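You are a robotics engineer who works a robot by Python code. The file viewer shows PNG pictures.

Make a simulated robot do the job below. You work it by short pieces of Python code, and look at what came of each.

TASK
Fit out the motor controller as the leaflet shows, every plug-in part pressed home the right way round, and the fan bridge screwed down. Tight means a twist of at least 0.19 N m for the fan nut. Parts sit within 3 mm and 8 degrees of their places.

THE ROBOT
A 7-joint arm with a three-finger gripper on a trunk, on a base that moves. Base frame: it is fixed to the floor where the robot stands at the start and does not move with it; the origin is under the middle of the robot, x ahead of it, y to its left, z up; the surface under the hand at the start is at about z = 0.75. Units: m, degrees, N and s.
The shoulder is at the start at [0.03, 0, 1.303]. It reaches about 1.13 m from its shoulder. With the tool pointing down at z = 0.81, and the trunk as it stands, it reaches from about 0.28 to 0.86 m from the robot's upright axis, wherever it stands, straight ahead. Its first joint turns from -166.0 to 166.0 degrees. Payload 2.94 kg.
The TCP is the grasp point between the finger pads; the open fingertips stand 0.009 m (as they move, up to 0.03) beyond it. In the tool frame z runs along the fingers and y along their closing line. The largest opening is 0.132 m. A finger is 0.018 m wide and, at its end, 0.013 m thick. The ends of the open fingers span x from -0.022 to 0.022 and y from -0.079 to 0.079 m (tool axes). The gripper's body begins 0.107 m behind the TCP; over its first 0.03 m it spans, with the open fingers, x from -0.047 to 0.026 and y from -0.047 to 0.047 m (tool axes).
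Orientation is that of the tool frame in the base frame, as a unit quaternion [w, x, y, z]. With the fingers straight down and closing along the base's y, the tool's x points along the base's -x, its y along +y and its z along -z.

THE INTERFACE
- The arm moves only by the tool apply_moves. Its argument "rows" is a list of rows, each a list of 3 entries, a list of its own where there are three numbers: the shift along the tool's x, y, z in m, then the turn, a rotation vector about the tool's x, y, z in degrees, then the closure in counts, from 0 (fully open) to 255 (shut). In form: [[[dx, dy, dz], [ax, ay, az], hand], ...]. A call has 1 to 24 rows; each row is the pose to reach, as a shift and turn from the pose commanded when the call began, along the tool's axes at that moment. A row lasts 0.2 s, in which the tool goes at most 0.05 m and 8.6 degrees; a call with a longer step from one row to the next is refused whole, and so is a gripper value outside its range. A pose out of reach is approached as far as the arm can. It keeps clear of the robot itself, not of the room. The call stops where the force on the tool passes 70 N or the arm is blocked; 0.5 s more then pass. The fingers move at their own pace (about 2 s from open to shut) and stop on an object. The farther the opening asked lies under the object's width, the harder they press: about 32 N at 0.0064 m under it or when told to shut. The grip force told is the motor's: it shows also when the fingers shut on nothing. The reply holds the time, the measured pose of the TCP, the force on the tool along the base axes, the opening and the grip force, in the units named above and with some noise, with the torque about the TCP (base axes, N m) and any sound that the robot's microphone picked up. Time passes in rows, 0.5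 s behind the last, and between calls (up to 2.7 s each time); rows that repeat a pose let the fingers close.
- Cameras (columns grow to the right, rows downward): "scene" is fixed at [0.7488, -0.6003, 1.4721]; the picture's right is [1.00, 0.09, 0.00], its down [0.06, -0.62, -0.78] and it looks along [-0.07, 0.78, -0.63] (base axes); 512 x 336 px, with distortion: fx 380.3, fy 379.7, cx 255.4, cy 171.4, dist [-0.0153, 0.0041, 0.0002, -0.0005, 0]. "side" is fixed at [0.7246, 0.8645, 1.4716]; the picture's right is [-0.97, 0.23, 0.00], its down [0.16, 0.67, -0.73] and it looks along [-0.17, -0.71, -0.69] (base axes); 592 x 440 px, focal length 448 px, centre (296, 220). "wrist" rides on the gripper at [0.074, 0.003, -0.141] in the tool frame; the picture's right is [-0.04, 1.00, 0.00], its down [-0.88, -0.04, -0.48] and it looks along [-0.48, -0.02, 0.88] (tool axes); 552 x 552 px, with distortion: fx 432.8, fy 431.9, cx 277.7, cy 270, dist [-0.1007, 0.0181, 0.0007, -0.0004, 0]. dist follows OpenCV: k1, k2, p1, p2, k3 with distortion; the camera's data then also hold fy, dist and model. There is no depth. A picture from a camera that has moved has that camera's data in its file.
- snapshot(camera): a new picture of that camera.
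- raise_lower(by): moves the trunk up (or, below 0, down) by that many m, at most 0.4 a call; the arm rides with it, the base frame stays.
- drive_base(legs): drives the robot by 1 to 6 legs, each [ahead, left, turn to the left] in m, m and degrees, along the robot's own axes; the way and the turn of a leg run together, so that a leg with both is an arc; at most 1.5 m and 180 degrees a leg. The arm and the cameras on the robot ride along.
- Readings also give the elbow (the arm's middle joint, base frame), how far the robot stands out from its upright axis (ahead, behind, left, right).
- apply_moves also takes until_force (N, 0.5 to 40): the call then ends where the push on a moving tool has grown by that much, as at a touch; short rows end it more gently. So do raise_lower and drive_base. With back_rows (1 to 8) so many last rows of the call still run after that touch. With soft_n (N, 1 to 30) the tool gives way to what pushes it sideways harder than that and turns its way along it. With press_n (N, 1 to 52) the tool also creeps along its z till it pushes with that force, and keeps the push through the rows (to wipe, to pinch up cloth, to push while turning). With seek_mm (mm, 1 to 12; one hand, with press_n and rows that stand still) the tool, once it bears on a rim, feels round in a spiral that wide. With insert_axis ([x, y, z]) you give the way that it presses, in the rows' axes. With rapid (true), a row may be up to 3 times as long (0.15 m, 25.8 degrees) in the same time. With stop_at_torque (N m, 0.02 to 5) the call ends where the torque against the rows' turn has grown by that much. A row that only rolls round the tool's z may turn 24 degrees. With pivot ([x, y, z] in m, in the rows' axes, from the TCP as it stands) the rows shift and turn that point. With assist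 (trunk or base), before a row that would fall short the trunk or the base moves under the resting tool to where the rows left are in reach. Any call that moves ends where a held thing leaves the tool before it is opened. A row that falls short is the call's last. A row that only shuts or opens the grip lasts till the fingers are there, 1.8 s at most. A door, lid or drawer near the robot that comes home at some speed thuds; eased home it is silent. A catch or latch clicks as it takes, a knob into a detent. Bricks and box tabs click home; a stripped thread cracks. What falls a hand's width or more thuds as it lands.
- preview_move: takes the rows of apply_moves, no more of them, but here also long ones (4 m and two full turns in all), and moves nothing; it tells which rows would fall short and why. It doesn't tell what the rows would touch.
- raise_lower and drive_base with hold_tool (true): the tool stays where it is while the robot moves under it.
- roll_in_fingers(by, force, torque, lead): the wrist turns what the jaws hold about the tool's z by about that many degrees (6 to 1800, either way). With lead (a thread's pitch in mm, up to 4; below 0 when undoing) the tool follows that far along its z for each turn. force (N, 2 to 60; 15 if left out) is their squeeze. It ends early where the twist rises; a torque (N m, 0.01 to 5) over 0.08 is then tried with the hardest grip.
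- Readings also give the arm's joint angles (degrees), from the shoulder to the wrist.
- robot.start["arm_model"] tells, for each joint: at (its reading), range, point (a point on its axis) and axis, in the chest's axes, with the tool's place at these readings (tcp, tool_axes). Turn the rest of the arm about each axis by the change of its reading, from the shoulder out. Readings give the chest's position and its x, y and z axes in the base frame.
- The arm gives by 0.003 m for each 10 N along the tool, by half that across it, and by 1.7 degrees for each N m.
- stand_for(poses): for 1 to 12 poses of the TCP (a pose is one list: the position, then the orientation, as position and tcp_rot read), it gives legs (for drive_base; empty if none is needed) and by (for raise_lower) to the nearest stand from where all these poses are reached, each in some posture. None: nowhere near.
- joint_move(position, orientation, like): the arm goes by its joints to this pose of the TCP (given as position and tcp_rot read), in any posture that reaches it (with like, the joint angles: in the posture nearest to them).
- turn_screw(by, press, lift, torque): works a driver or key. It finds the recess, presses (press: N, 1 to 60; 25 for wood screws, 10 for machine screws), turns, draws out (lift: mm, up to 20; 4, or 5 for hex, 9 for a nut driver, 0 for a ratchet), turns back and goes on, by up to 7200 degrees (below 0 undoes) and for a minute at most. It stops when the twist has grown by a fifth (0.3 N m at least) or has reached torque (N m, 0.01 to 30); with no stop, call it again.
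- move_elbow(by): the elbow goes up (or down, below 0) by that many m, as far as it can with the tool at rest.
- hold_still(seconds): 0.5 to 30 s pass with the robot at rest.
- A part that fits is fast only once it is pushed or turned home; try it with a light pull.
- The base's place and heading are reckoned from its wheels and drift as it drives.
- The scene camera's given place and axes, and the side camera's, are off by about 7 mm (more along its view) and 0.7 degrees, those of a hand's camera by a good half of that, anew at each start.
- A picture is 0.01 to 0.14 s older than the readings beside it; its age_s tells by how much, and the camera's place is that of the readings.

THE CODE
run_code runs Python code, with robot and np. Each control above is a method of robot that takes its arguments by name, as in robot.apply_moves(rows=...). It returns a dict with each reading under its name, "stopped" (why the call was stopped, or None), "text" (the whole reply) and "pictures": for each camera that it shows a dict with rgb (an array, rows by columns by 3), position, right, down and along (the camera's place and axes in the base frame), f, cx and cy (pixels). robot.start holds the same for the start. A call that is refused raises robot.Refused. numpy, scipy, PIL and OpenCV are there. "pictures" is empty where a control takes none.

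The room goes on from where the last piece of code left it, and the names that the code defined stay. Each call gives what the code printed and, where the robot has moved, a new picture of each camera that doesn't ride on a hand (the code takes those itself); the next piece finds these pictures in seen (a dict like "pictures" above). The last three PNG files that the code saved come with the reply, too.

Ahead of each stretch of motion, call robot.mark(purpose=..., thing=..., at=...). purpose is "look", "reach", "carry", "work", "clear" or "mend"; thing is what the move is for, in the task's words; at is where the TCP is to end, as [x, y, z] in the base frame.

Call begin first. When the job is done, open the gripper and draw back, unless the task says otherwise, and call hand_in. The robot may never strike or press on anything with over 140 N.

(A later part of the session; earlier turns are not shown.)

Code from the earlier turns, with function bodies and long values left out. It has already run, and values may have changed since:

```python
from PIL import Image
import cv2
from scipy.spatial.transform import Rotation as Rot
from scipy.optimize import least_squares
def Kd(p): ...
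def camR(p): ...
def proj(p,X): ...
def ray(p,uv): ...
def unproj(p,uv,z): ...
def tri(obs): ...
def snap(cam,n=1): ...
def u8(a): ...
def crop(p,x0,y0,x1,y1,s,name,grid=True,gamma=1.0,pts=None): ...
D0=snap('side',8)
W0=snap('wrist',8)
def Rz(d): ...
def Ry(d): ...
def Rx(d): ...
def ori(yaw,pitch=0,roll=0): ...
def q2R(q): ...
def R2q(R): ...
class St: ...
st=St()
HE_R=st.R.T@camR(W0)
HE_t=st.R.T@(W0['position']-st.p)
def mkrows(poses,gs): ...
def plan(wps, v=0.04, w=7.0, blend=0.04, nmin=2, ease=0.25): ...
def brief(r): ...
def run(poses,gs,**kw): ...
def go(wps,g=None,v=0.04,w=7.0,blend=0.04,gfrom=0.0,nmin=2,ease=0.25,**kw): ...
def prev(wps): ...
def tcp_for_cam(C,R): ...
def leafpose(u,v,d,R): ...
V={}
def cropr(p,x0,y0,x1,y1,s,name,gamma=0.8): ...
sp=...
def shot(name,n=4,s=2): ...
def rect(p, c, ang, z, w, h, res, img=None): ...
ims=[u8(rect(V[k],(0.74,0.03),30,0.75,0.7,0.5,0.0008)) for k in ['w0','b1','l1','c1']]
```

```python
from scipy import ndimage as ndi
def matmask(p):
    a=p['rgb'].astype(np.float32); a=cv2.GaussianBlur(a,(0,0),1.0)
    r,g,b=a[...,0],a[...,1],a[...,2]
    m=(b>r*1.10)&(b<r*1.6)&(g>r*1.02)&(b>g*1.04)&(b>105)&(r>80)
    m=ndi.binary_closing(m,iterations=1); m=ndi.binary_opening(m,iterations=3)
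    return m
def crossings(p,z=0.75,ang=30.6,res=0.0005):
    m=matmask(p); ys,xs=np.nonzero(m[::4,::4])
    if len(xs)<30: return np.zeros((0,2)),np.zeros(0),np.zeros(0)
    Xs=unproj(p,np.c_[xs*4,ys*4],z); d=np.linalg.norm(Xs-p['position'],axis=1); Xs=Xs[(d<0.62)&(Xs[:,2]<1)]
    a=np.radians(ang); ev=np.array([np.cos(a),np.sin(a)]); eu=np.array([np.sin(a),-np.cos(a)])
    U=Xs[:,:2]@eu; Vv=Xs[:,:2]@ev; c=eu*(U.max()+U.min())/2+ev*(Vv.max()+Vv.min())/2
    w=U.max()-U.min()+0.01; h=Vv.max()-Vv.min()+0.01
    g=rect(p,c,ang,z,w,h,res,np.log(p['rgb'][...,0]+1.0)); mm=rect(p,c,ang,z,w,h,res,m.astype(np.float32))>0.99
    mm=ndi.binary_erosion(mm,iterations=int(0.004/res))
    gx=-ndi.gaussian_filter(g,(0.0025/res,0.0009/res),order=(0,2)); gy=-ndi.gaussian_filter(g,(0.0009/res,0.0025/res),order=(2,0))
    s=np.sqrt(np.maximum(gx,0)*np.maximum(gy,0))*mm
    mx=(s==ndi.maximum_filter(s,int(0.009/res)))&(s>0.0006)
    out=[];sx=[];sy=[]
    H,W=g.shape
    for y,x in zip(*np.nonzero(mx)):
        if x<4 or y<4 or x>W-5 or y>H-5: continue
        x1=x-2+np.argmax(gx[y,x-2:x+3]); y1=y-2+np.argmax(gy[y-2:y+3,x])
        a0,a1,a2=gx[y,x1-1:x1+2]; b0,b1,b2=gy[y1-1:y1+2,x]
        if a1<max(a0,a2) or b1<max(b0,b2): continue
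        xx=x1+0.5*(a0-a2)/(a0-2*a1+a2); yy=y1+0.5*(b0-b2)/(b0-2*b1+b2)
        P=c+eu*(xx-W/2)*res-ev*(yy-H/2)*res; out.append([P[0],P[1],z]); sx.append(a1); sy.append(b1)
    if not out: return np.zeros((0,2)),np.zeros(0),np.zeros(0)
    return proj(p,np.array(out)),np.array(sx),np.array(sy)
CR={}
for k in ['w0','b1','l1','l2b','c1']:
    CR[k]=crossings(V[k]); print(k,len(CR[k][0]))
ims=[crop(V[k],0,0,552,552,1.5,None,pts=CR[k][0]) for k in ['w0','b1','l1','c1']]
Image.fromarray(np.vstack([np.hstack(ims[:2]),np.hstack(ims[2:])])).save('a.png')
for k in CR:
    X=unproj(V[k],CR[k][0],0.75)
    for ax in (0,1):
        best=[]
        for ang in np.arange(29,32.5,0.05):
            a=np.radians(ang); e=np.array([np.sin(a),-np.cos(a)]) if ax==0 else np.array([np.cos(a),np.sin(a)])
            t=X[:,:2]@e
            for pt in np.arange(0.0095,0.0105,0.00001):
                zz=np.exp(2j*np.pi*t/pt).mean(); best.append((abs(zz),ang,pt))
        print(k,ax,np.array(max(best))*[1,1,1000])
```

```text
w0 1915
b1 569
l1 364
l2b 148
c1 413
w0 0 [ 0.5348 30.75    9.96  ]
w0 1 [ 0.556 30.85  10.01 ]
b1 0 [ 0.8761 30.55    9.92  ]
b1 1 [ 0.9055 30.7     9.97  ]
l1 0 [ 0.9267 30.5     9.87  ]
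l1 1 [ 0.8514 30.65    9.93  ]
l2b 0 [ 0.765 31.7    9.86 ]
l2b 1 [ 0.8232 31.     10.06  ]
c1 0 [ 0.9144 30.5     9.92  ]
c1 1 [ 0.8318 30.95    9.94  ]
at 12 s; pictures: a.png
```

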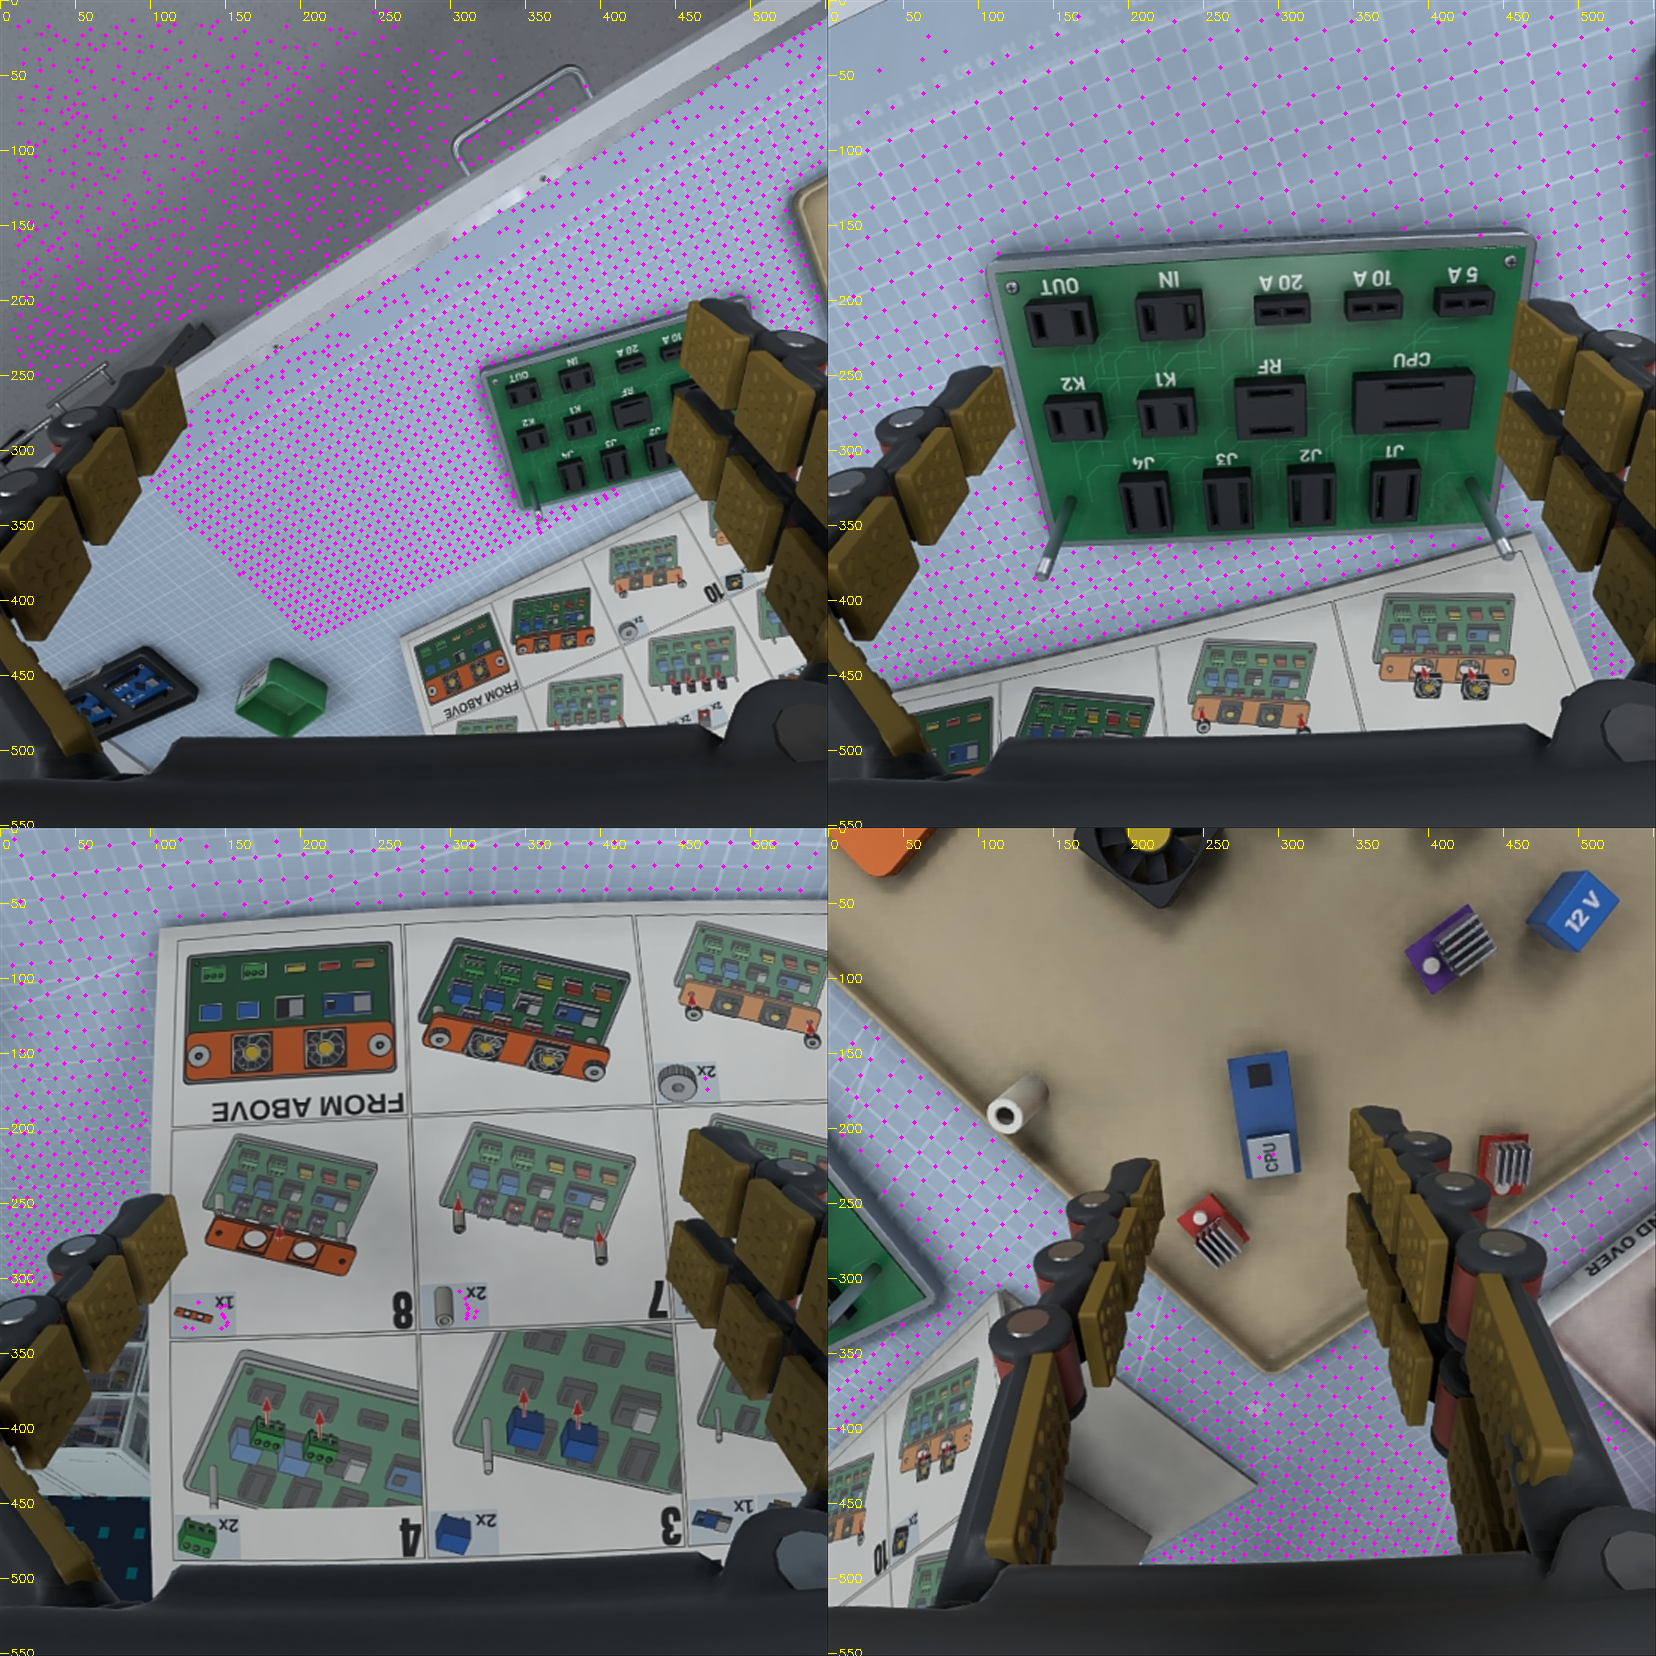

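```python
MA=30.65; MZ=0.75
def matax(ang=None):
    a=np.radians(MA if ang is None else ang); return np.array([np.sin(a),-np.cos(a),0]),np.array([np.cos(a),np.sin(a),0])
def withpose(p,C,R):
    q=dict(p); q['position']=np.array(C); q['right'],q['down'],q['along']=R[:,0],R[:,1],R[:,2]; return q
def pert(p,x): return withpose(p,p['position']+x[:3],Rot.from_rotvec(x[3:6]).as_matrix()@camR(p))
def gridfit(p,cr,off,verbose=True):
    uv,sx,sy=cr; eu,ev=matax()
    X=unproj(p,uv,MZ); keep=(X@ev>0.455)&(np.linalg.norm(X-p['position'],axis=1)<0.65); uv=uv[keep]; sx=sx[keep]; sy=sy[keep]; X=X[keep]
    T=np.c_[X@eu,X@ev]; cen=np.median(T,0); cen=T[np.argmin(np.linalg.norm(T-cen,axis=1))]
    near=np.linalg.norm(T-cen,axis=1)<0.06
    ph=np.angle(np.exp(2j*np.pi*(T[near]-off)/0.01).mean(0))/(2*np.pi)*0.01
    x=np.r_[-(ph[0]*eu+ph[1]*ev),0,0,0]
    for rad in (0.06,0.1,0.15,0.25,0.5,0.5):
        q=pert(p,x); X=unproj(q,uv,MZ); T2=np.c_[X@eu,X@ev]; I=np.round((T2-off)/0.01); G=(I[:,:1]*0.01+off[0])*eu+(I[:,1:]*0.01+off[1])*ev+[0,0,MZ]
        ok=(np.linalg.norm(T-cen,axis=1)<rad)&(np.linalg.norm(G-X,axis=1)<(0.003 if rad<0.3 else 0.001))
        f=lambda x: np.r_[(proj(pert(p,x),G[ok])-uv[ok]).ravel(),x[:3]/0.05,x[3:]/0.1]
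        s=least_squares(f,x,loss='soft_l1',f_scale=0.3); x=s.x
    e=proj(pert(p,x),G[ok])-uv[ok]
    cov=np.linalg.inv(s.jac.T@s.jac)*np.mean(e**2)
    phs=[int(np.argmax([np.mean(ss[ok][I[ok,a]%5==j]) if (I[ok,a]%5==j).any() else 0 for j in range(5)])) for a,ss in ((0,sx),(1,sy))]
    if verbose: print('n',ok.sum(),'rms %.2f'%np.sqrt(np.mean(e**2)),'dC mm',np.round(x[:3]*1e3,2),'dR deg',np.round(np.degrees(x[3:]),3),'sd',np.round(np.sqrt(np.diag(cov))[:3]*1e3,2),'thick',phs)
    return pert(p,x),G[ok],uv[ok],phs
eu,ev=matax(); X=unproj(V['b1'],CR['b1'][0],MZ); T=np.c_[X@eu,X@ev]; print(T.min(0),T.max(0))
OFF=np.angle(np.exp(2j*np.pi*T/0.01).mean(0))/(2*np.pi)*0.01; print(OFF)
GF={}
for k in CR: print(k,end=' '); GF[k]=gridfit(V[k],CR[k],OFF)
```

```text
[0.1803 0.4269] [0.638  0.8633]
[-0.0011  0.0026]
w0 n 796 rms 0.16 dC mm [-0.04  2.31  4.38] dR deg [ 0.01   0.398 -0.118] sd [0.11 0.12 0.07] thick [2, 0]
b1 n 494 rms 0.33 dC mm [1.42 1.42 3.46] dR deg [-0.258  0.492 -0.048] sd [0.07 0.08 0.06] thick [2, 0]
l1 n 322 rms 0.28 dC mm [-3.42  6.57  3.81] dR deg [-0.278  0.164 -0.097] sd [0.07 0.22 0.1 ] thick [1, 0]
l2b n 118 rms 0.30 dC mm [ 1.62 -1.18  4.03] dR deg [-0.301  0.425 -0.174] sd [0.47 0.22 0.18] thick [2, 0]
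c1 n 367 rms 0.24 dC mm [3.18 1.6  4.64] dR deg [-0.087  0.486 -0.167] sd [0.07 0.13 0.07] thick [2, 0]
at 12 s; pictures: none, as the robot has not moved
```

```python
def gridfit2(p,cr):
    q,G,uv,phs=gridfit(p,cr,OFF,False); eu,ev=matax()
    d=[((t-a+2)%5)-2 for a,t in zip(phs,(2,0))]; sh=0.01*(d[0]*eu+d[1]*ev)
    q['position']=q['position']+sh; return q,G+sh,uv
GF={k:gridfit2(V[k],CR[k]) for k in CR}
for k in GF:
    q=GF[k][0]; Rt=V[k]['Rt']
    print(k,'dC',np.round((q['position']-V[k]['position'])*1e3,2),'vs reading',np.round((q['position']-V[k]['rp']-Rt@HE_t)*1e3,2),'dR tool',np.round(Rt.T@Rot.from_matrix(camR(q)@camR(V[k]).T).as_rotvec(degrees=True),3))
o1=crop(V['b1'],60,230,140,330,8,None,gamma=0.7); o2=crop(V['b1'],435,190,515,290,8,None,gamma=0.7)
Image.fromarray(np.hstack([o1,o2])).save('a.png')
o1=crop(V['c1'],165,205,245,305,8,None,gamma=0.7); o2=crop(V['c1'],330,175,410,275,8,None,gamma=0.7)
Image.fromarray(np.hstack([o1,o2])).save('b.png')
crop(V['c1'],225,135,345,300,7,'c.png',gamma=0.8)
```

```text
w0 dC [-0.04  2.31  4.38] vs reading [-0.04  2.31  4.38] dR tool [-0.011  0.398  0.118]
b1 dC [1.42 1.42 3.46] vs reading [2.85 2.8  5.2 ] dR tool [0.128 0.541 0.05 ]
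l1 dC [ 1.68 -2.03  3.81] vs reading [-0.65 -0.62  4.66] dR tool [0.181 0.283 0.024]
l2b dC [ 1.62 -1.18  4.03] vs reading [2.23 0.31 4.66] dR tool [0.109 0.52  0.14 ]
c1 dC [3.18 1.6  4.64] vs reading [2.35 3.3  5.36] dR tool [0.161 0.467 0.165]
at 12 s; pictures: a.png, b.png, c.png
```

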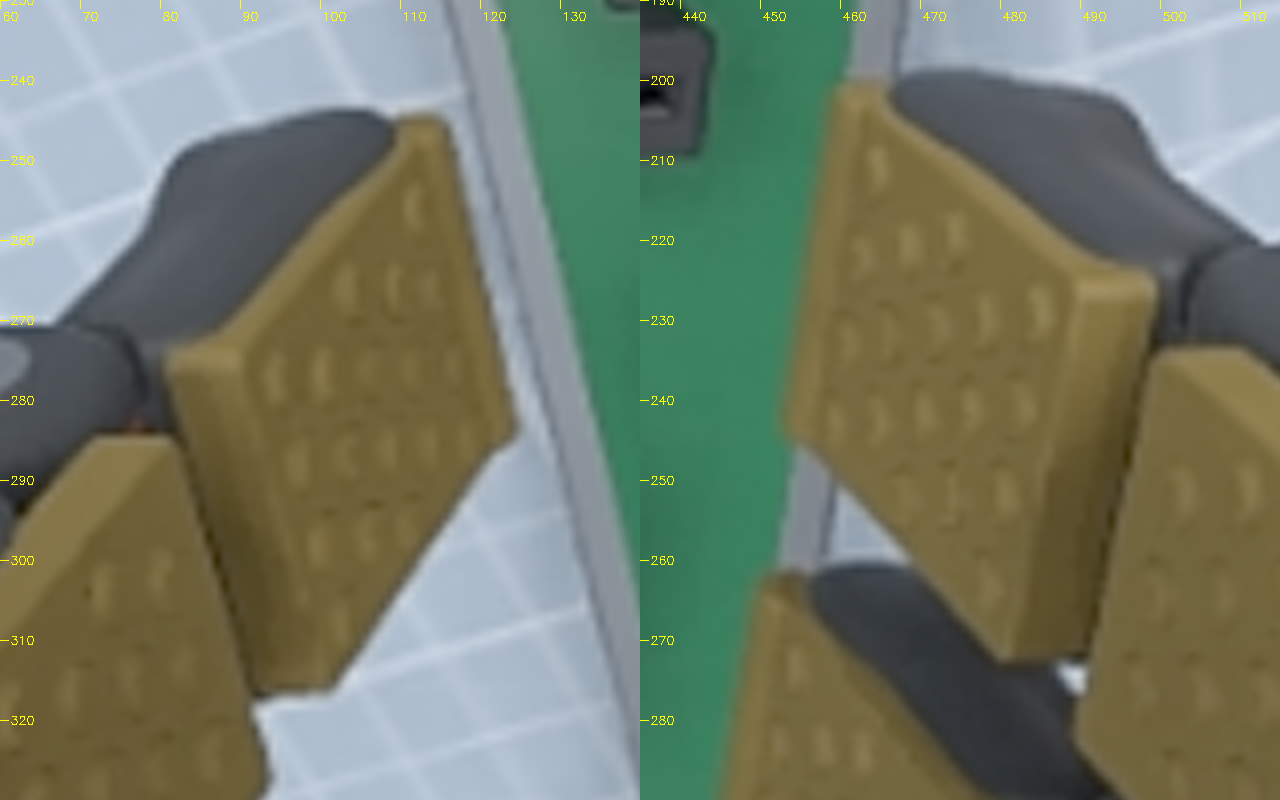

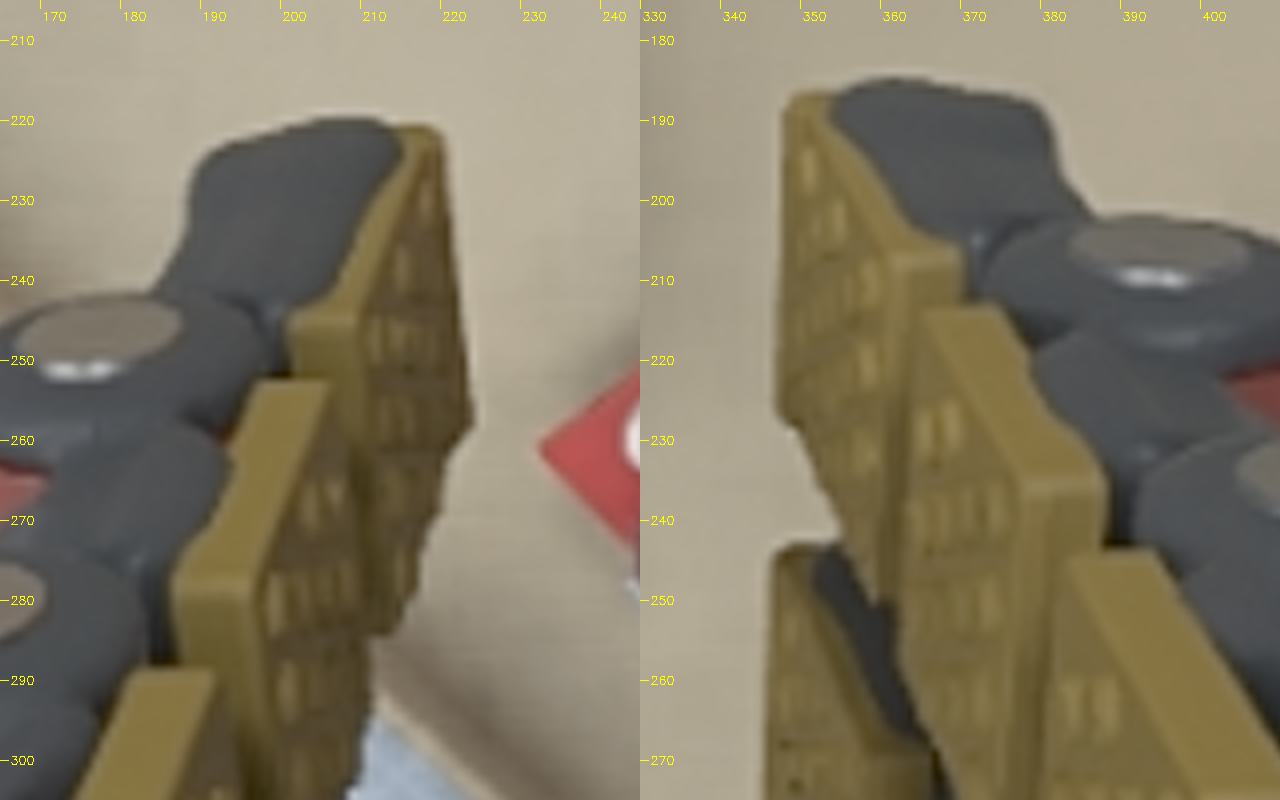

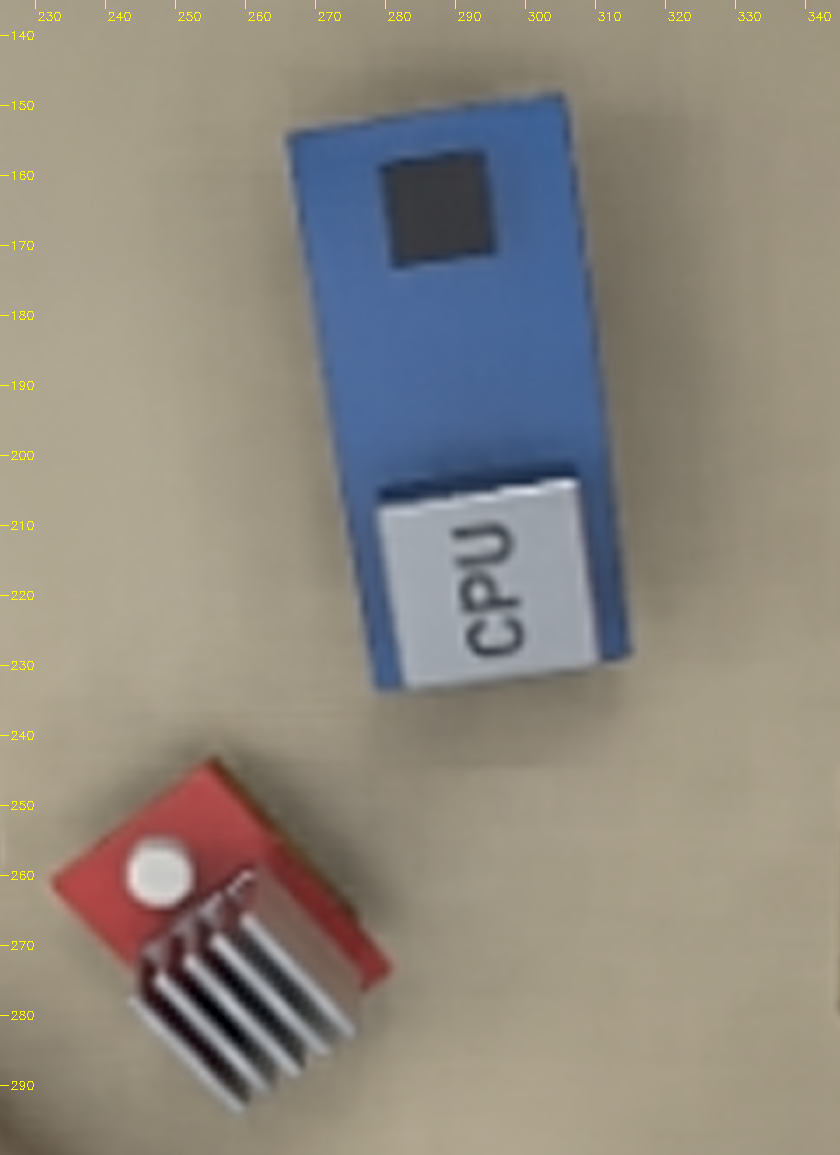

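```python
HR=Rot.from_rotvec(np.radians([0.11,0.47,0.11])).as_matrix()@HE_R
def toolcam(t,R=None):
    R=HR if R is None else R
    return withpose(V['b1'],t,R)
obs=[(0,'a',-1,0,(116.0,244.2)),(0,'b',-1,0,(124.8,284.3)),(0,'c',1,0,(459.2,200.0)),(0,'d',1,0,(452.5,244.7)),(0,'e',1,0,(449.7,262.0)),
(1,'a',-1,0,(220.3,220.6)),(1,'b',-1,0,(224.4,257.5)),(1,'c',1,0,(347.8,186.3)),(1,'d',1,0,(346.7,226.6)),(1,'e',1,0,(346.3,242.6)),
(0,'a',-1,1,(90.2,273.2)),(0,'b',-1,1,(101.5,316)),(0,'c',1,1,(489.3,225.0)),(0,'d',1,1,(480.5,272.3)),(1,'a',-1,1,(209.8,244.3)),(1,'b',-1,1,(214.2,284)),(1,'c',1,1,(361,206.5)),(1,'d',1,1,(359.3,250.5))]
def f(x):
    t=x[:3]; z1,L,hw,sx,dw,z0=x[3:9]; c=toolcam(t); e=[]
    for s,k,sg,up,uv in obs:
        xx={'a':hw,'b':-hw,'c':sx+hw,'d':sx-hw,'e':-sx+hw}[k]
        e+=list(proj(c,[xx,sg*((0.132,0.0542)[s]+dw)/2,(z0,z1)[s]-up*L])[0]-uv)
    return np.r_[e,(hw-0.009)/0.0005,(sx-0.013)/0.0005,dw/0.0005,(z0-0.009)/0.0003]
s=least_squares(f,np.r_[HE_t,0.027,0.022,0.009,0.013,0,0.009]); print(s.x*1000,HE_t*1000); print(np.round(s.fun,1))
qb=GF['b1'][0]; qw=GF['w0'][0]; qc=GF['c1'][0]
for nm,a,b in [('screw',(122.4,191.4),(330.3,254.6)),('post',(142.3,383.3),(359.0,345.8))]:
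    print(nm,tri([(qb,a),(qw,b)]))
o1=crop(V['w0'],315,195,475,355,6,None,gamma=0.7)
Image.fromarray(o1).save('a.png')
```

```text
[  75.5208    1.1088 -143.283    29.6264   24.9075    8.8299   12.7422    0.7745    9.    ] [  74.1815    2.9    -140.6519]
[-1.3  0.2 -0.8 -0.9  0.9 -0.5  1.2 -2.2  1.3 -1.7 -1.  -0.1 -0.9 -0.1  1.   0.1  1.  -0.6  0.9 -0.1  0.4  1.6  1.2  1.6 -0.9 -0.3 -1.2  0.3  1.3
  0.4  2.1  1.2 -2.3  0.3 -2.4  0.3 -0.3 -0.5  1.5  0. ]
screw (array([ 0.6683, -0.1074,  0.7653]), [array([ 0., -0.]), array([-0.,  0.])])
post (array([ 0.7698, -0.0761,  0.8142]), [array([-0.1, -0.4]), array([0.1, 0.2])])
at 12 s; pictures: a.png
```

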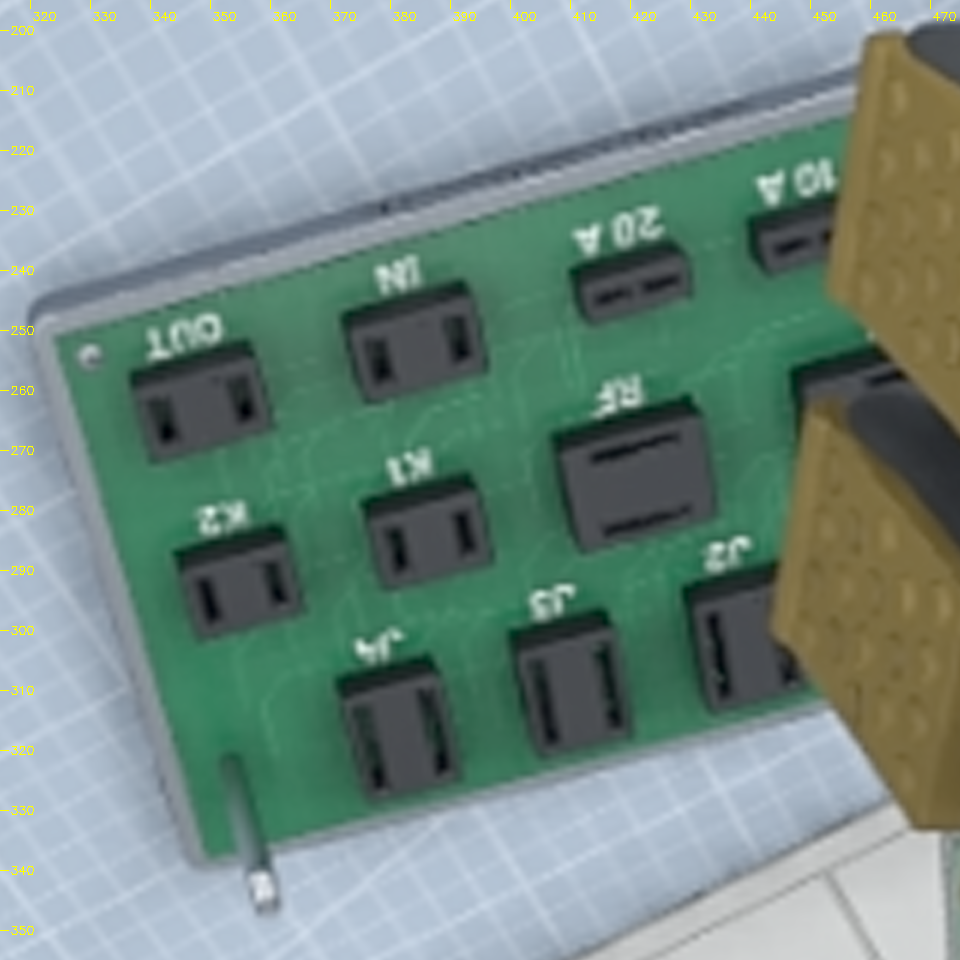

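```python
HT=np.array([0.0755,0.0012,-0.1433])
def gray(a): return a.astype(np.float32)@np.array([0.3,0.5,0.2],np.float32)
def ncc(a,b):
    a=a-a.mean(); b=b-b.mean(); return float((a*b).sum()/np.sqrt((a*a).sum()*(b*b).sum()+1e-9))
def sweep(p1,p2,uv,w,h,zs,ang=14.5,sig=2):
    out=[]
    for z in zs:
        c=unproj(p1,uv,z)[0]
        a=ndi.gaussian_filter(gray(rect(p1,c,ang,z,w,h,0.0002)),sig); b=ndi.gaussian_filter(gray(rect(p2,c,ang,z,w,h,0.0002)),sig)
        out.append(ncc(a,b))
    i=int(np.argmax(out)); return zs[i],out[i]
zs=np.arange(0.755,0.78,0.0001)
for nm,uv,w,h in [('OUT',(155,190),0.018,0.006),('IN',(227,186),0.012,0.006),('20A',(302,187),0.018,0.006),('K2',(163,255),0.012,0.006),('RF',(294,243),0.012,0.006),('J3',(265,305),0.012,0.005),
  ('sOUT',(154,216),0.022,0.013),('sIN',(228,212),0.022,0.013),('sK2',(164,280),0.02,0.013),('sK1',(225,277),0.02,0.013),('sRF',(295,274),0.022,0.021),('sJ3',(267,335),0.018,0.022)]:
    print(nm,sweep(qb,qw,uv,w,h,zs))
def topview(p,c,ang,z,w,h,res,name=None,gamma=0.7,step=0.01):
    o=u8(255*(np.clip(rect(p,c,ang,z,w,h,res),0,255)/255)**gamma).copy(); H,W=o.shape[:2]
    for t in np.arange(-np.floor(w/2/step),np.floor(w/2/step)+1)*step:
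        x=int(round(W/2+t/res)); cv2.line(o,(x,0),(x,8),(255,255,0),1); cv2.putText(o,'%d'%round(t*1000),(x+2,20),0,0.4,(255,255,0),1)
    for t in np.arange(-np.floor(h/2/step),np.floor(h/2/step)+1)*step:
        y=int(round(H/2-t/res)); cv2.line(o,(0,y),(8,y),(255,255,0),1); cv2.putText(o,'%d'%round(t*1000),(10,y+4),0,0.4,(255,255,0),1)
    if name: Image.fromarray(o).save(name)
    return o
o=topview(qb,(0.695,0.003),15,0.771,0.24,0.17,0.000150,'a.png',gamma=0.55)
```

```text
OUT (np.float64(0.763999999999999), 0.8857417702674866)
IN (np.float64(0.763999999999999), 0.913123607635498)
20A (np.float64(0.763999999999999), 0.8731119632720947)
K2 (np.float64(0.763999999999999), 0.867730438709259)
RF (np.float64(0.7635999999999991), 0.7974421381950378)
J3 (np.float64(0.764299999999999), 0.9305693507194519)
sOUT (np.float64(0.7725999999999981), 0.9649763107299805)
sIN (np.float64(0.773199999999998), 0.8900206089019775)
sK2 (np.float64(0.7724999999999981), 0.9783644676208496)
sK1 (np.float64(0.773099999999998), 0.9786970615386963)
sRF (np.float64(0.7723999999999981), 0.9781838655471802)
sJ3 (np.float64(0.7737999999999979), 0.9519975185394287)
at 12 s; pictures: a.png
```

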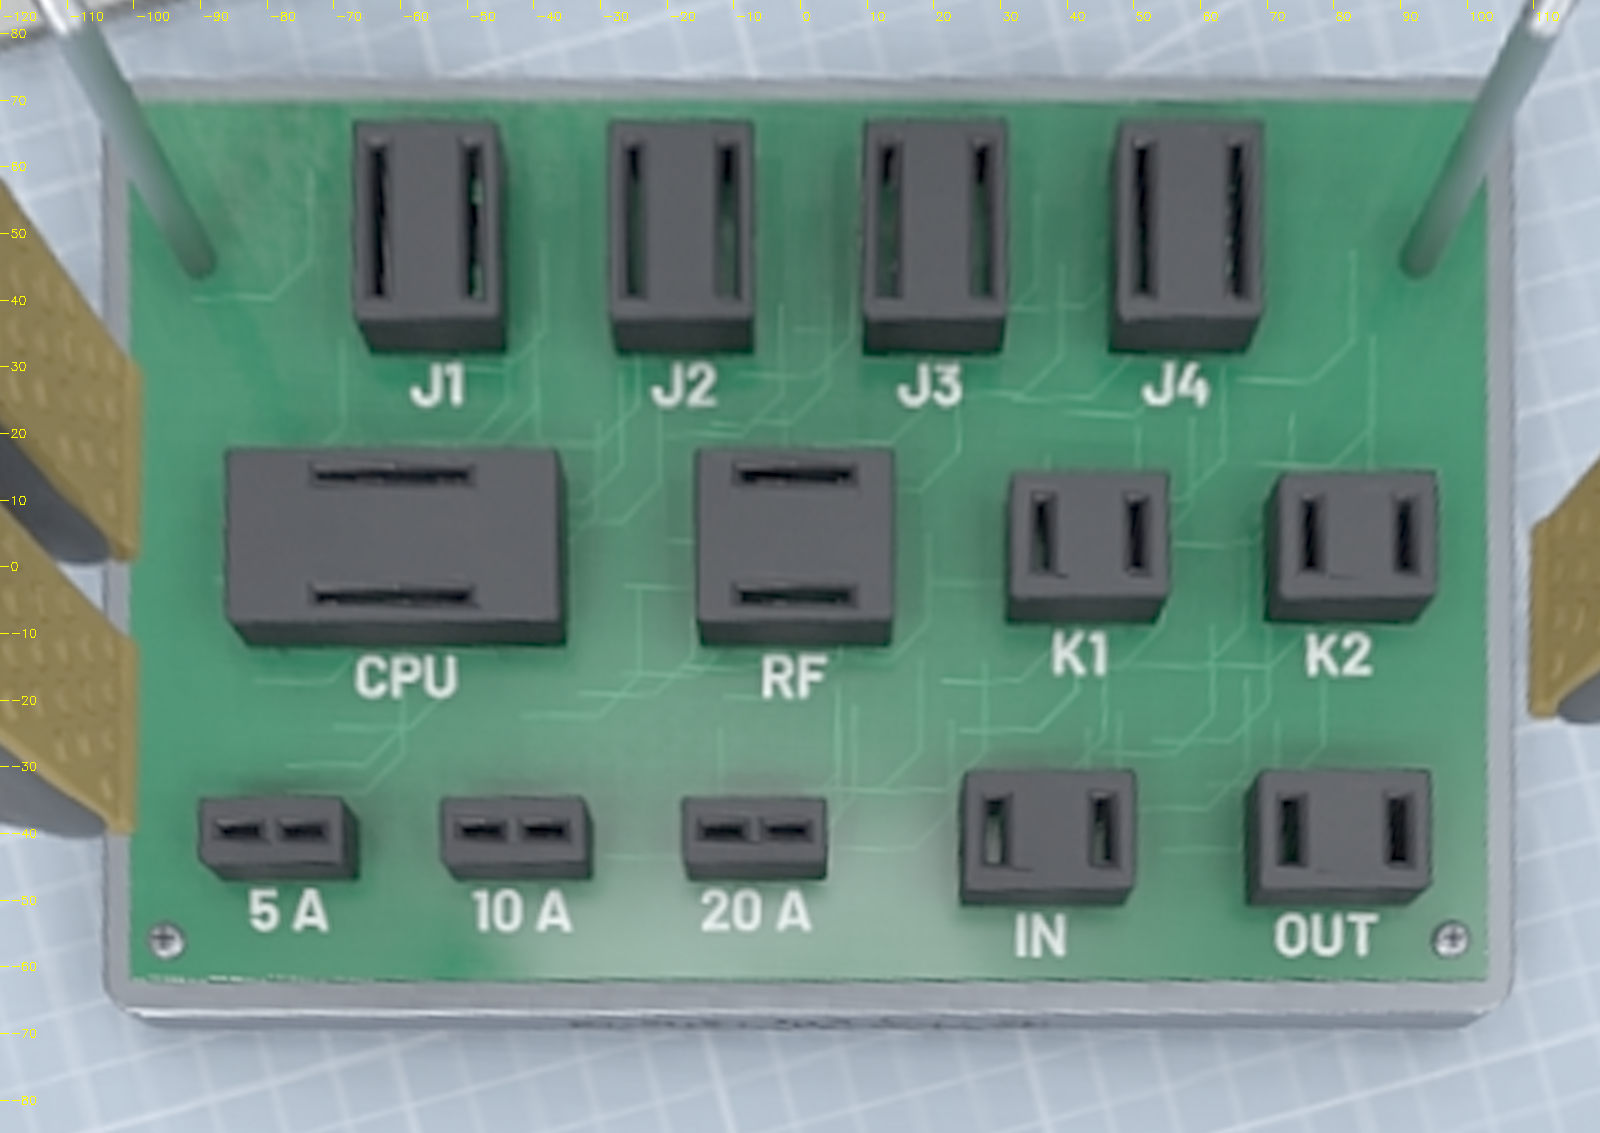

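```python
def samp(img,uv):
    uv=np.asarray(uv,float); sh=uv.shape[:-1]; c=[uv[...,1].ravel(),uv[...,0].ravel()]
    return np.stack([ndi.map_coordinates(img[...,k],c,order=3,prefilter=False,mode='nearest') for k in range(img.shape[2])],-1).reshape(sh+(img.shape[2],))
def spl(p):
    if 'spl' not in p or p.get('spl_id')!=id(p['rgb']):
        a=np.sqrt(np.maximum(p['rgb'].astype(np.float64),0)/255)*255
        p['spl']=np.stack([ndi.spline_filter(a[...,k],3) for k in range(3)],-1); p['spl_id']=id(p['rgb'])
    return p['spl']
def segpts(segs,n,m=0.12):
    t=np.linspace(m,1-m,n)[None,:,None]; S=np.array(segs,float)
    return (S[:,:1]*(1-t)+S[:,1:]*t).reshape(-1,3), np.repeat(S[:,1]-S[:,0],n,0)
def findedges(p,P,D,r):
    uv=proj(p,P); d=proj(p,P+D*0.01)-uv; d/=np.linalg.norm(d,axis=1,keepdims=True); nr=np.c_[-d[:,1],d[:,0]]
    ts=np.arange(-r-0.75,r+0.751,0.125); I=spl(p)
    pr=np.mean([samp(I,uv[:,None]+nr[:,None]*ts[None,:,None]+d[:,None]*k) for k in (-1,0,1)],0)
    g=np.linalg.norm(pr[:,8:]-pr[:,:-8],axis=2); tt=ts[4:-4]
    ismax=np.zeros_like(g,bool); ismax[:,1:-1]=(g[:,1:-1]>=g[:,:-2])&(g[:,1:-1]>=g[:,2:])
    sc=np.sqrt(g)*ismax*np.exp(-0.5*(tt/(0.8*r))**2); i=np.clip(np.argmax(sc,1),1,len(tt)-2); k=np.arange(len(i))
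    a,b,c=g[k,i-1],g[k,i],g[k,i+1]; den=np.minimum(a-2*b+c,-1e-9); t=tt[i]+0.125*np.clip(0.5*(a-c)/den,-1,1)
    ok=(sc.max(1)>0)&(b>2.5)&(uv[:,0]>3)&(uv[:,0]<548)&(uv[:,1]>3)&(uv[:,1]<480)
    return uv+nr*t[:,None],nr,ok
def edgefit(model,x0,sig,radii=(3,2,1.2,1.0),n=10,verbose=True,m=0.12):
    # model(x) -> list of (camera, segments); sig: prior sd of each parameter
    x0=np.array(x0,float); sig=np.array(sig,float); y=np.zeros(len(x0))
    for r in radii:
        T=[findedges(p,*segpts(s,n,m),r) for p,s in model(x0+y*sig)]
        def f(y):
            return np.concatenate([(((proj(p,segpts(s,n,m)[0])-t[0])*t[1]).sum(1))[t[2]] for (p,s),t in zip(model(x0+y*sig),T)]+[y*0.3])
        s=least_squares(f,y,loss='cauchy',f_scale=0.4); y=s.x
    e=s.fun[:-len(y)]
    if verbose: print('  edges',len(e),'of',sum(len(t[2]) for t in T),'med %.2f'%np.median(np.abs(e)),'out',int((np.abs(e)>0.8).sum()))
    return x0+y*sig
def rectsegs(c,ang,L,W,z,which='lrfb',du=0,dv=0):
    # ang: direction of v (back); L along u, W along v
    a=np.radians(ang); ev=np.array([np.cos(a),np.sin(a),0]); eu=np.array([np.sin(a),-np.cos(a),0]); C=np.array([c[0],c[1],z])+du*eu+dv*ev
    P=lambda i,j: C+eu*i*L/2+ev*j*W/2
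    d={'l':(P(-1,-1),P(-1,1)),'r':(P(1,-1),P(1,1)),'f':(P(-1,-1),P(1,-1)),'b':(P(-1,1),P(1,1))}
    return [d[k] for k in which]
def overlay(p,segs,name=None,s=None,pad=18,gamma=0.7,size=900,col=(255,0,255),box=None):
    uv=proj(p,np.array(segs).reshape(-1,3)); x0,y0=np.floor(uv.min(0)-pad); x1,y1=np.ceil(uv.max(0)+pad)
    if box is not None: x0,y0,x1,y1=box
    if s is None: s=size/max(x1-x0,y1-y0)
    o=crop(p,x0,y0,x1,y1,s,None,gamma=gamma)
    for a,b in segs:
        q=(proj(p,np.linspace(a,b,8))-[x0,y0])*s
        cv2.polylines(o,[np.round(q*16).astype(np.int32)],False,col,1,cv2.LINE_AA,4)
    if name: Image.fromarray(o).save(name)
    return o
def hcat(ims,name):
    H=max(i.shape[0] for i in ims); Image.fromarray(np.hstack([np.pad(i,((0,H-i.shape[0]),(0,4),(0,0))) for i in ims])).save(name)
BA=15.0; B0=np.array([0.695,0.003,0]); ZS=0.772; ZP=0.764
def baxes(a=None):
    a=np.radians(BA if a is None else a); return np.array([np.sin(a),-np.cos(a),0]),np.array([np.cos(a),np.sin(a),0])
EU,EV=baxes()
def bw(u,v,z): return B0+EU*u+EV*v+[0,0,z]
init={'cpu':(224,558,449,619),'rf':(696,895,449,619),'k1':(1012,1170,471,597),'k2':(1280,1438,471,597),'f5':(199,342,797,863),'f10':(441,584,797,863),'f20':(683,826,797,863),
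'in':(965,1137,770,890),'out':(1260,1433,770,890),'j1':(353,497,121,316),'j2':(609,753,121,316),'j3':(864,1008,121,316),'j4':(1120,1264,121,316)}
SOCK={}; allsegs=[]
for k,(a,b,c,d) in init.items():
    P=bw(((a+b)/2-800)*0.00015,-((c+d)/2-566.5)*0.00015,0.771); P=unproj(qb,proj(qb,P),ZS)[0]
    x=edgefit(lambda x:[(qb,rectsegs(x[:2],x[2],x[3],x[4],ZS))],[P[0],P[1],15,(b-a)*0.00015,(d-c)*0.00015],[.002,.002,2,.001,.001],radii=(1.2,1,1),verbose=False)
    SOCK[k]=x; d=np.r_[x[:2],0]-B0; print(k,'u %.2f v %.2f ang %.2f L %.2f W %.2f'%(d@EU*1e3,d@EV*1e3,x[2],x[3]*1e3,x[4]*1e3)); allsegs+=rectsegs(x[:2],x[2],x[3],x[4],ZS)
overlay(qb,allsegs,'a.png',size=1500)
for z in (0.758,0.761,0.764):
    c=unproj(qc,[(266,154),(305.5,148.3),(315.3,228.5),(278.5,233.7)],z); print(z,c.mean(0),np.linalg.norm(c-np.roll(c,1,0),axis=1)*1e3,np.degrees(np.arctan2(*((c[2]+c[3]-c[0]-c[1])[[1,0]]))))
```

```text
cpu u -61.30 v 4.43 ang 15.31 L 49.61 W 25.97
rf u -0.79 v 4.53 ang 15.48 L 30.32 W 25.81
k1 u 43.53 v 4.59 ang 15.16 L 23.71 W 18.92
k2 u 83.60 v 4.49 ang 15.56 L 23.72 W 18.97
f5 u -79.29 v -39.66 ang 16.56 L 21.54 W 10.00
f10 u -43.16 v -39.68 ang 16.02 L 21.64 W 9.84
f20 u -6.87 v -39.66 ang 15.30 L 22.00 W 9.78
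in u 37.60 v -39.59 ang 15.17 L 25.58 W 17.87
out u 81.58 v -39.48 ang 15.48 L 25.71 W 17.80
j1 u -56.29 v 51.52 ang 15.60 L 21.57 W 29.74
j2 u -17.39 v 51.54 ang 15.37 L 21.49 W 29.83
j3 u 20.22 v 51.61 ang 15.48 L 22.02 W 29.96
j4 u 58.56 v 51.67 ang 14.64 L 21.64 W 29.60
0.758 [0.6873 0.3031 0.758 ] [53.4389 24.2416 53.2027 24.5361] -3.2123419922314063
0.761 [0.6863 0.3033 0.761 ] [52.8326 23.9666 52.5992 24.2578] -3.2123419922314196
0.764 [0.6853 0.3034 0.764 ] [52.2264 23.6916 51.9956 23.9794] -3.21234199223141
at 12 s; pictures: a.png
```

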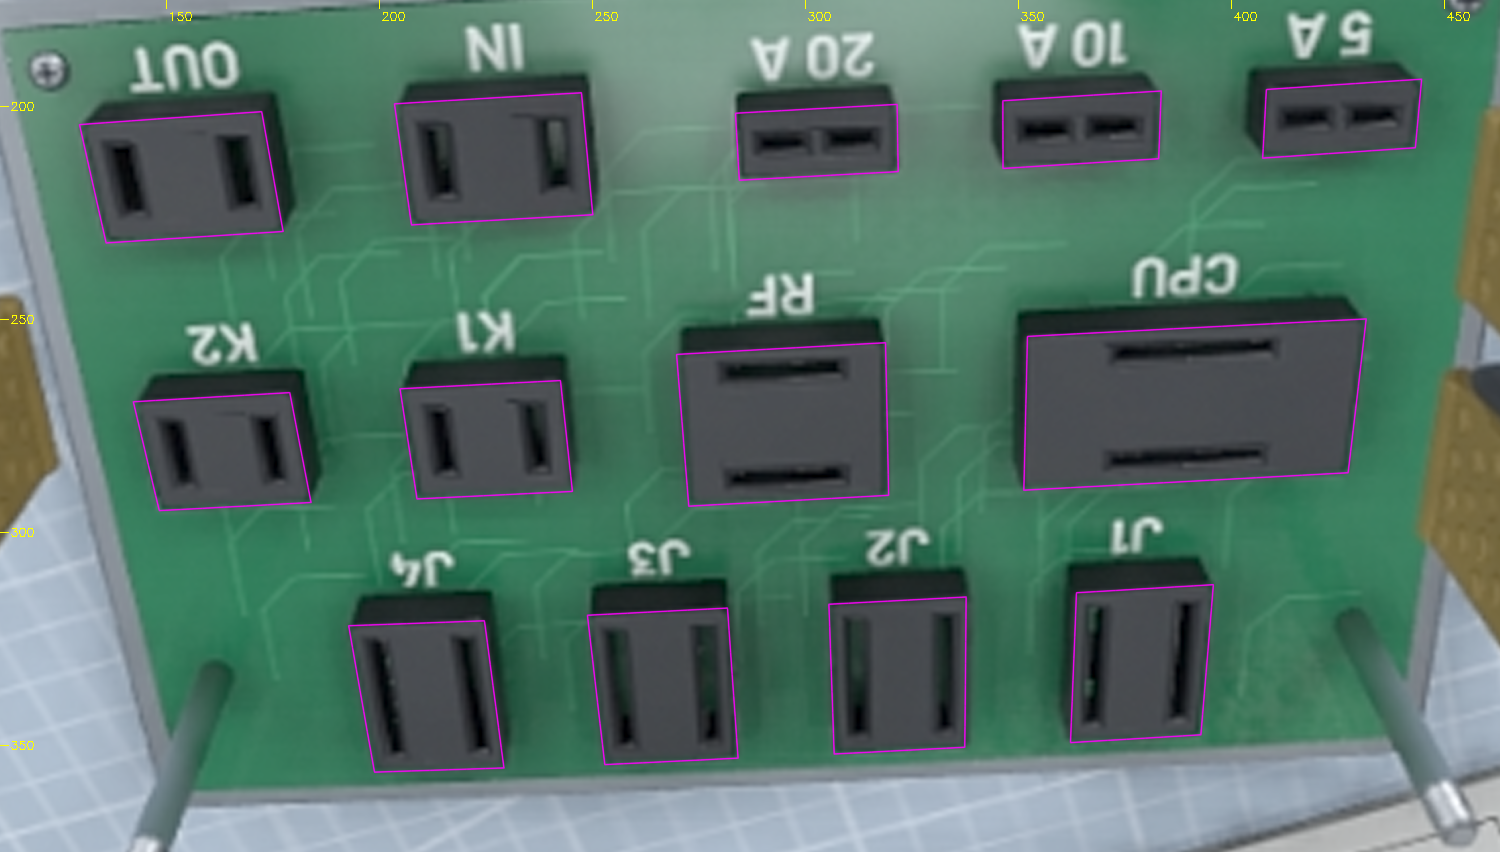

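```python
def tool_of(q):
    R=camR(q)@HR.T; return q['position']-R@HT,R
def cam_of(p,P,R): return withpose(p,P+R@HT,R@HR)
st.dP=np.zeros(3); st.dR=np.eye(3)
def setoff(p,q):
    P,R=tool_of(q); st.dP=P-p['pt']; st.dR=R@p['Rt'].T
    print('  world-pic',np.round(st.dP*1e3,2),np.round(Rot.from_matrix(st.dR).as_rotvec(degrees=True),2),'world-cmd',np.round((P-st.p)*1e3,2))
def approx(p): return cam_of(p,p['pt']+st.dP,st.dR@p['Rt'])
def gw(w): return int(round(255*(1-w/0.132)))
setoff(V['c1'],qc)
P,R=tool_of(qc); d=P-st.p
tgt=np.array([0.686,0.3033,0.812])
r=go([(tgt-d,ori(-3.2))],g=gw(0.036),v=0.03)
p=shot('c2'); q2=approx(p)
CR['c2']=crossings(q2); gq=gridfit(q2,CR['c2'],OFF)
```

```text
world-pic [4.72 2.87 1.99] [-0.05  0.   -0.06] world-cmd [2.19 3.96 4.01]
t 12.9 p [0.6817, 0.2988, 0.8094] yaw -3.21 z [ 0.0039 -0.0041 -1.    ] F [0.4, -0.1, -0.6] M [-0.04, 0.0, 0.01] w 0.0358 ff 0.0 stop None
    joint angles: [-24.6, 64.1, 18.4, 60.6, -0.4, 36.4, 28.3]
    joints allow a turn about the tool's z of: [140.0, -200.0]
c2 pic [0.6812 0.3    0.8092] cmd [0.6838 0.2993 0.808 ] read [0.6817 0.2988 0.8094] rot err [-0.1596 -0.1088 -0.0448]
n 178 rms 0.30 dC mm [1.16 0.09 0.07] dR deg [-0.027  0.062  0.01 ] sd [0.11 0.34 0.12] thick [2, 0]
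at 13 s; pictures: scene, side, w.png
```

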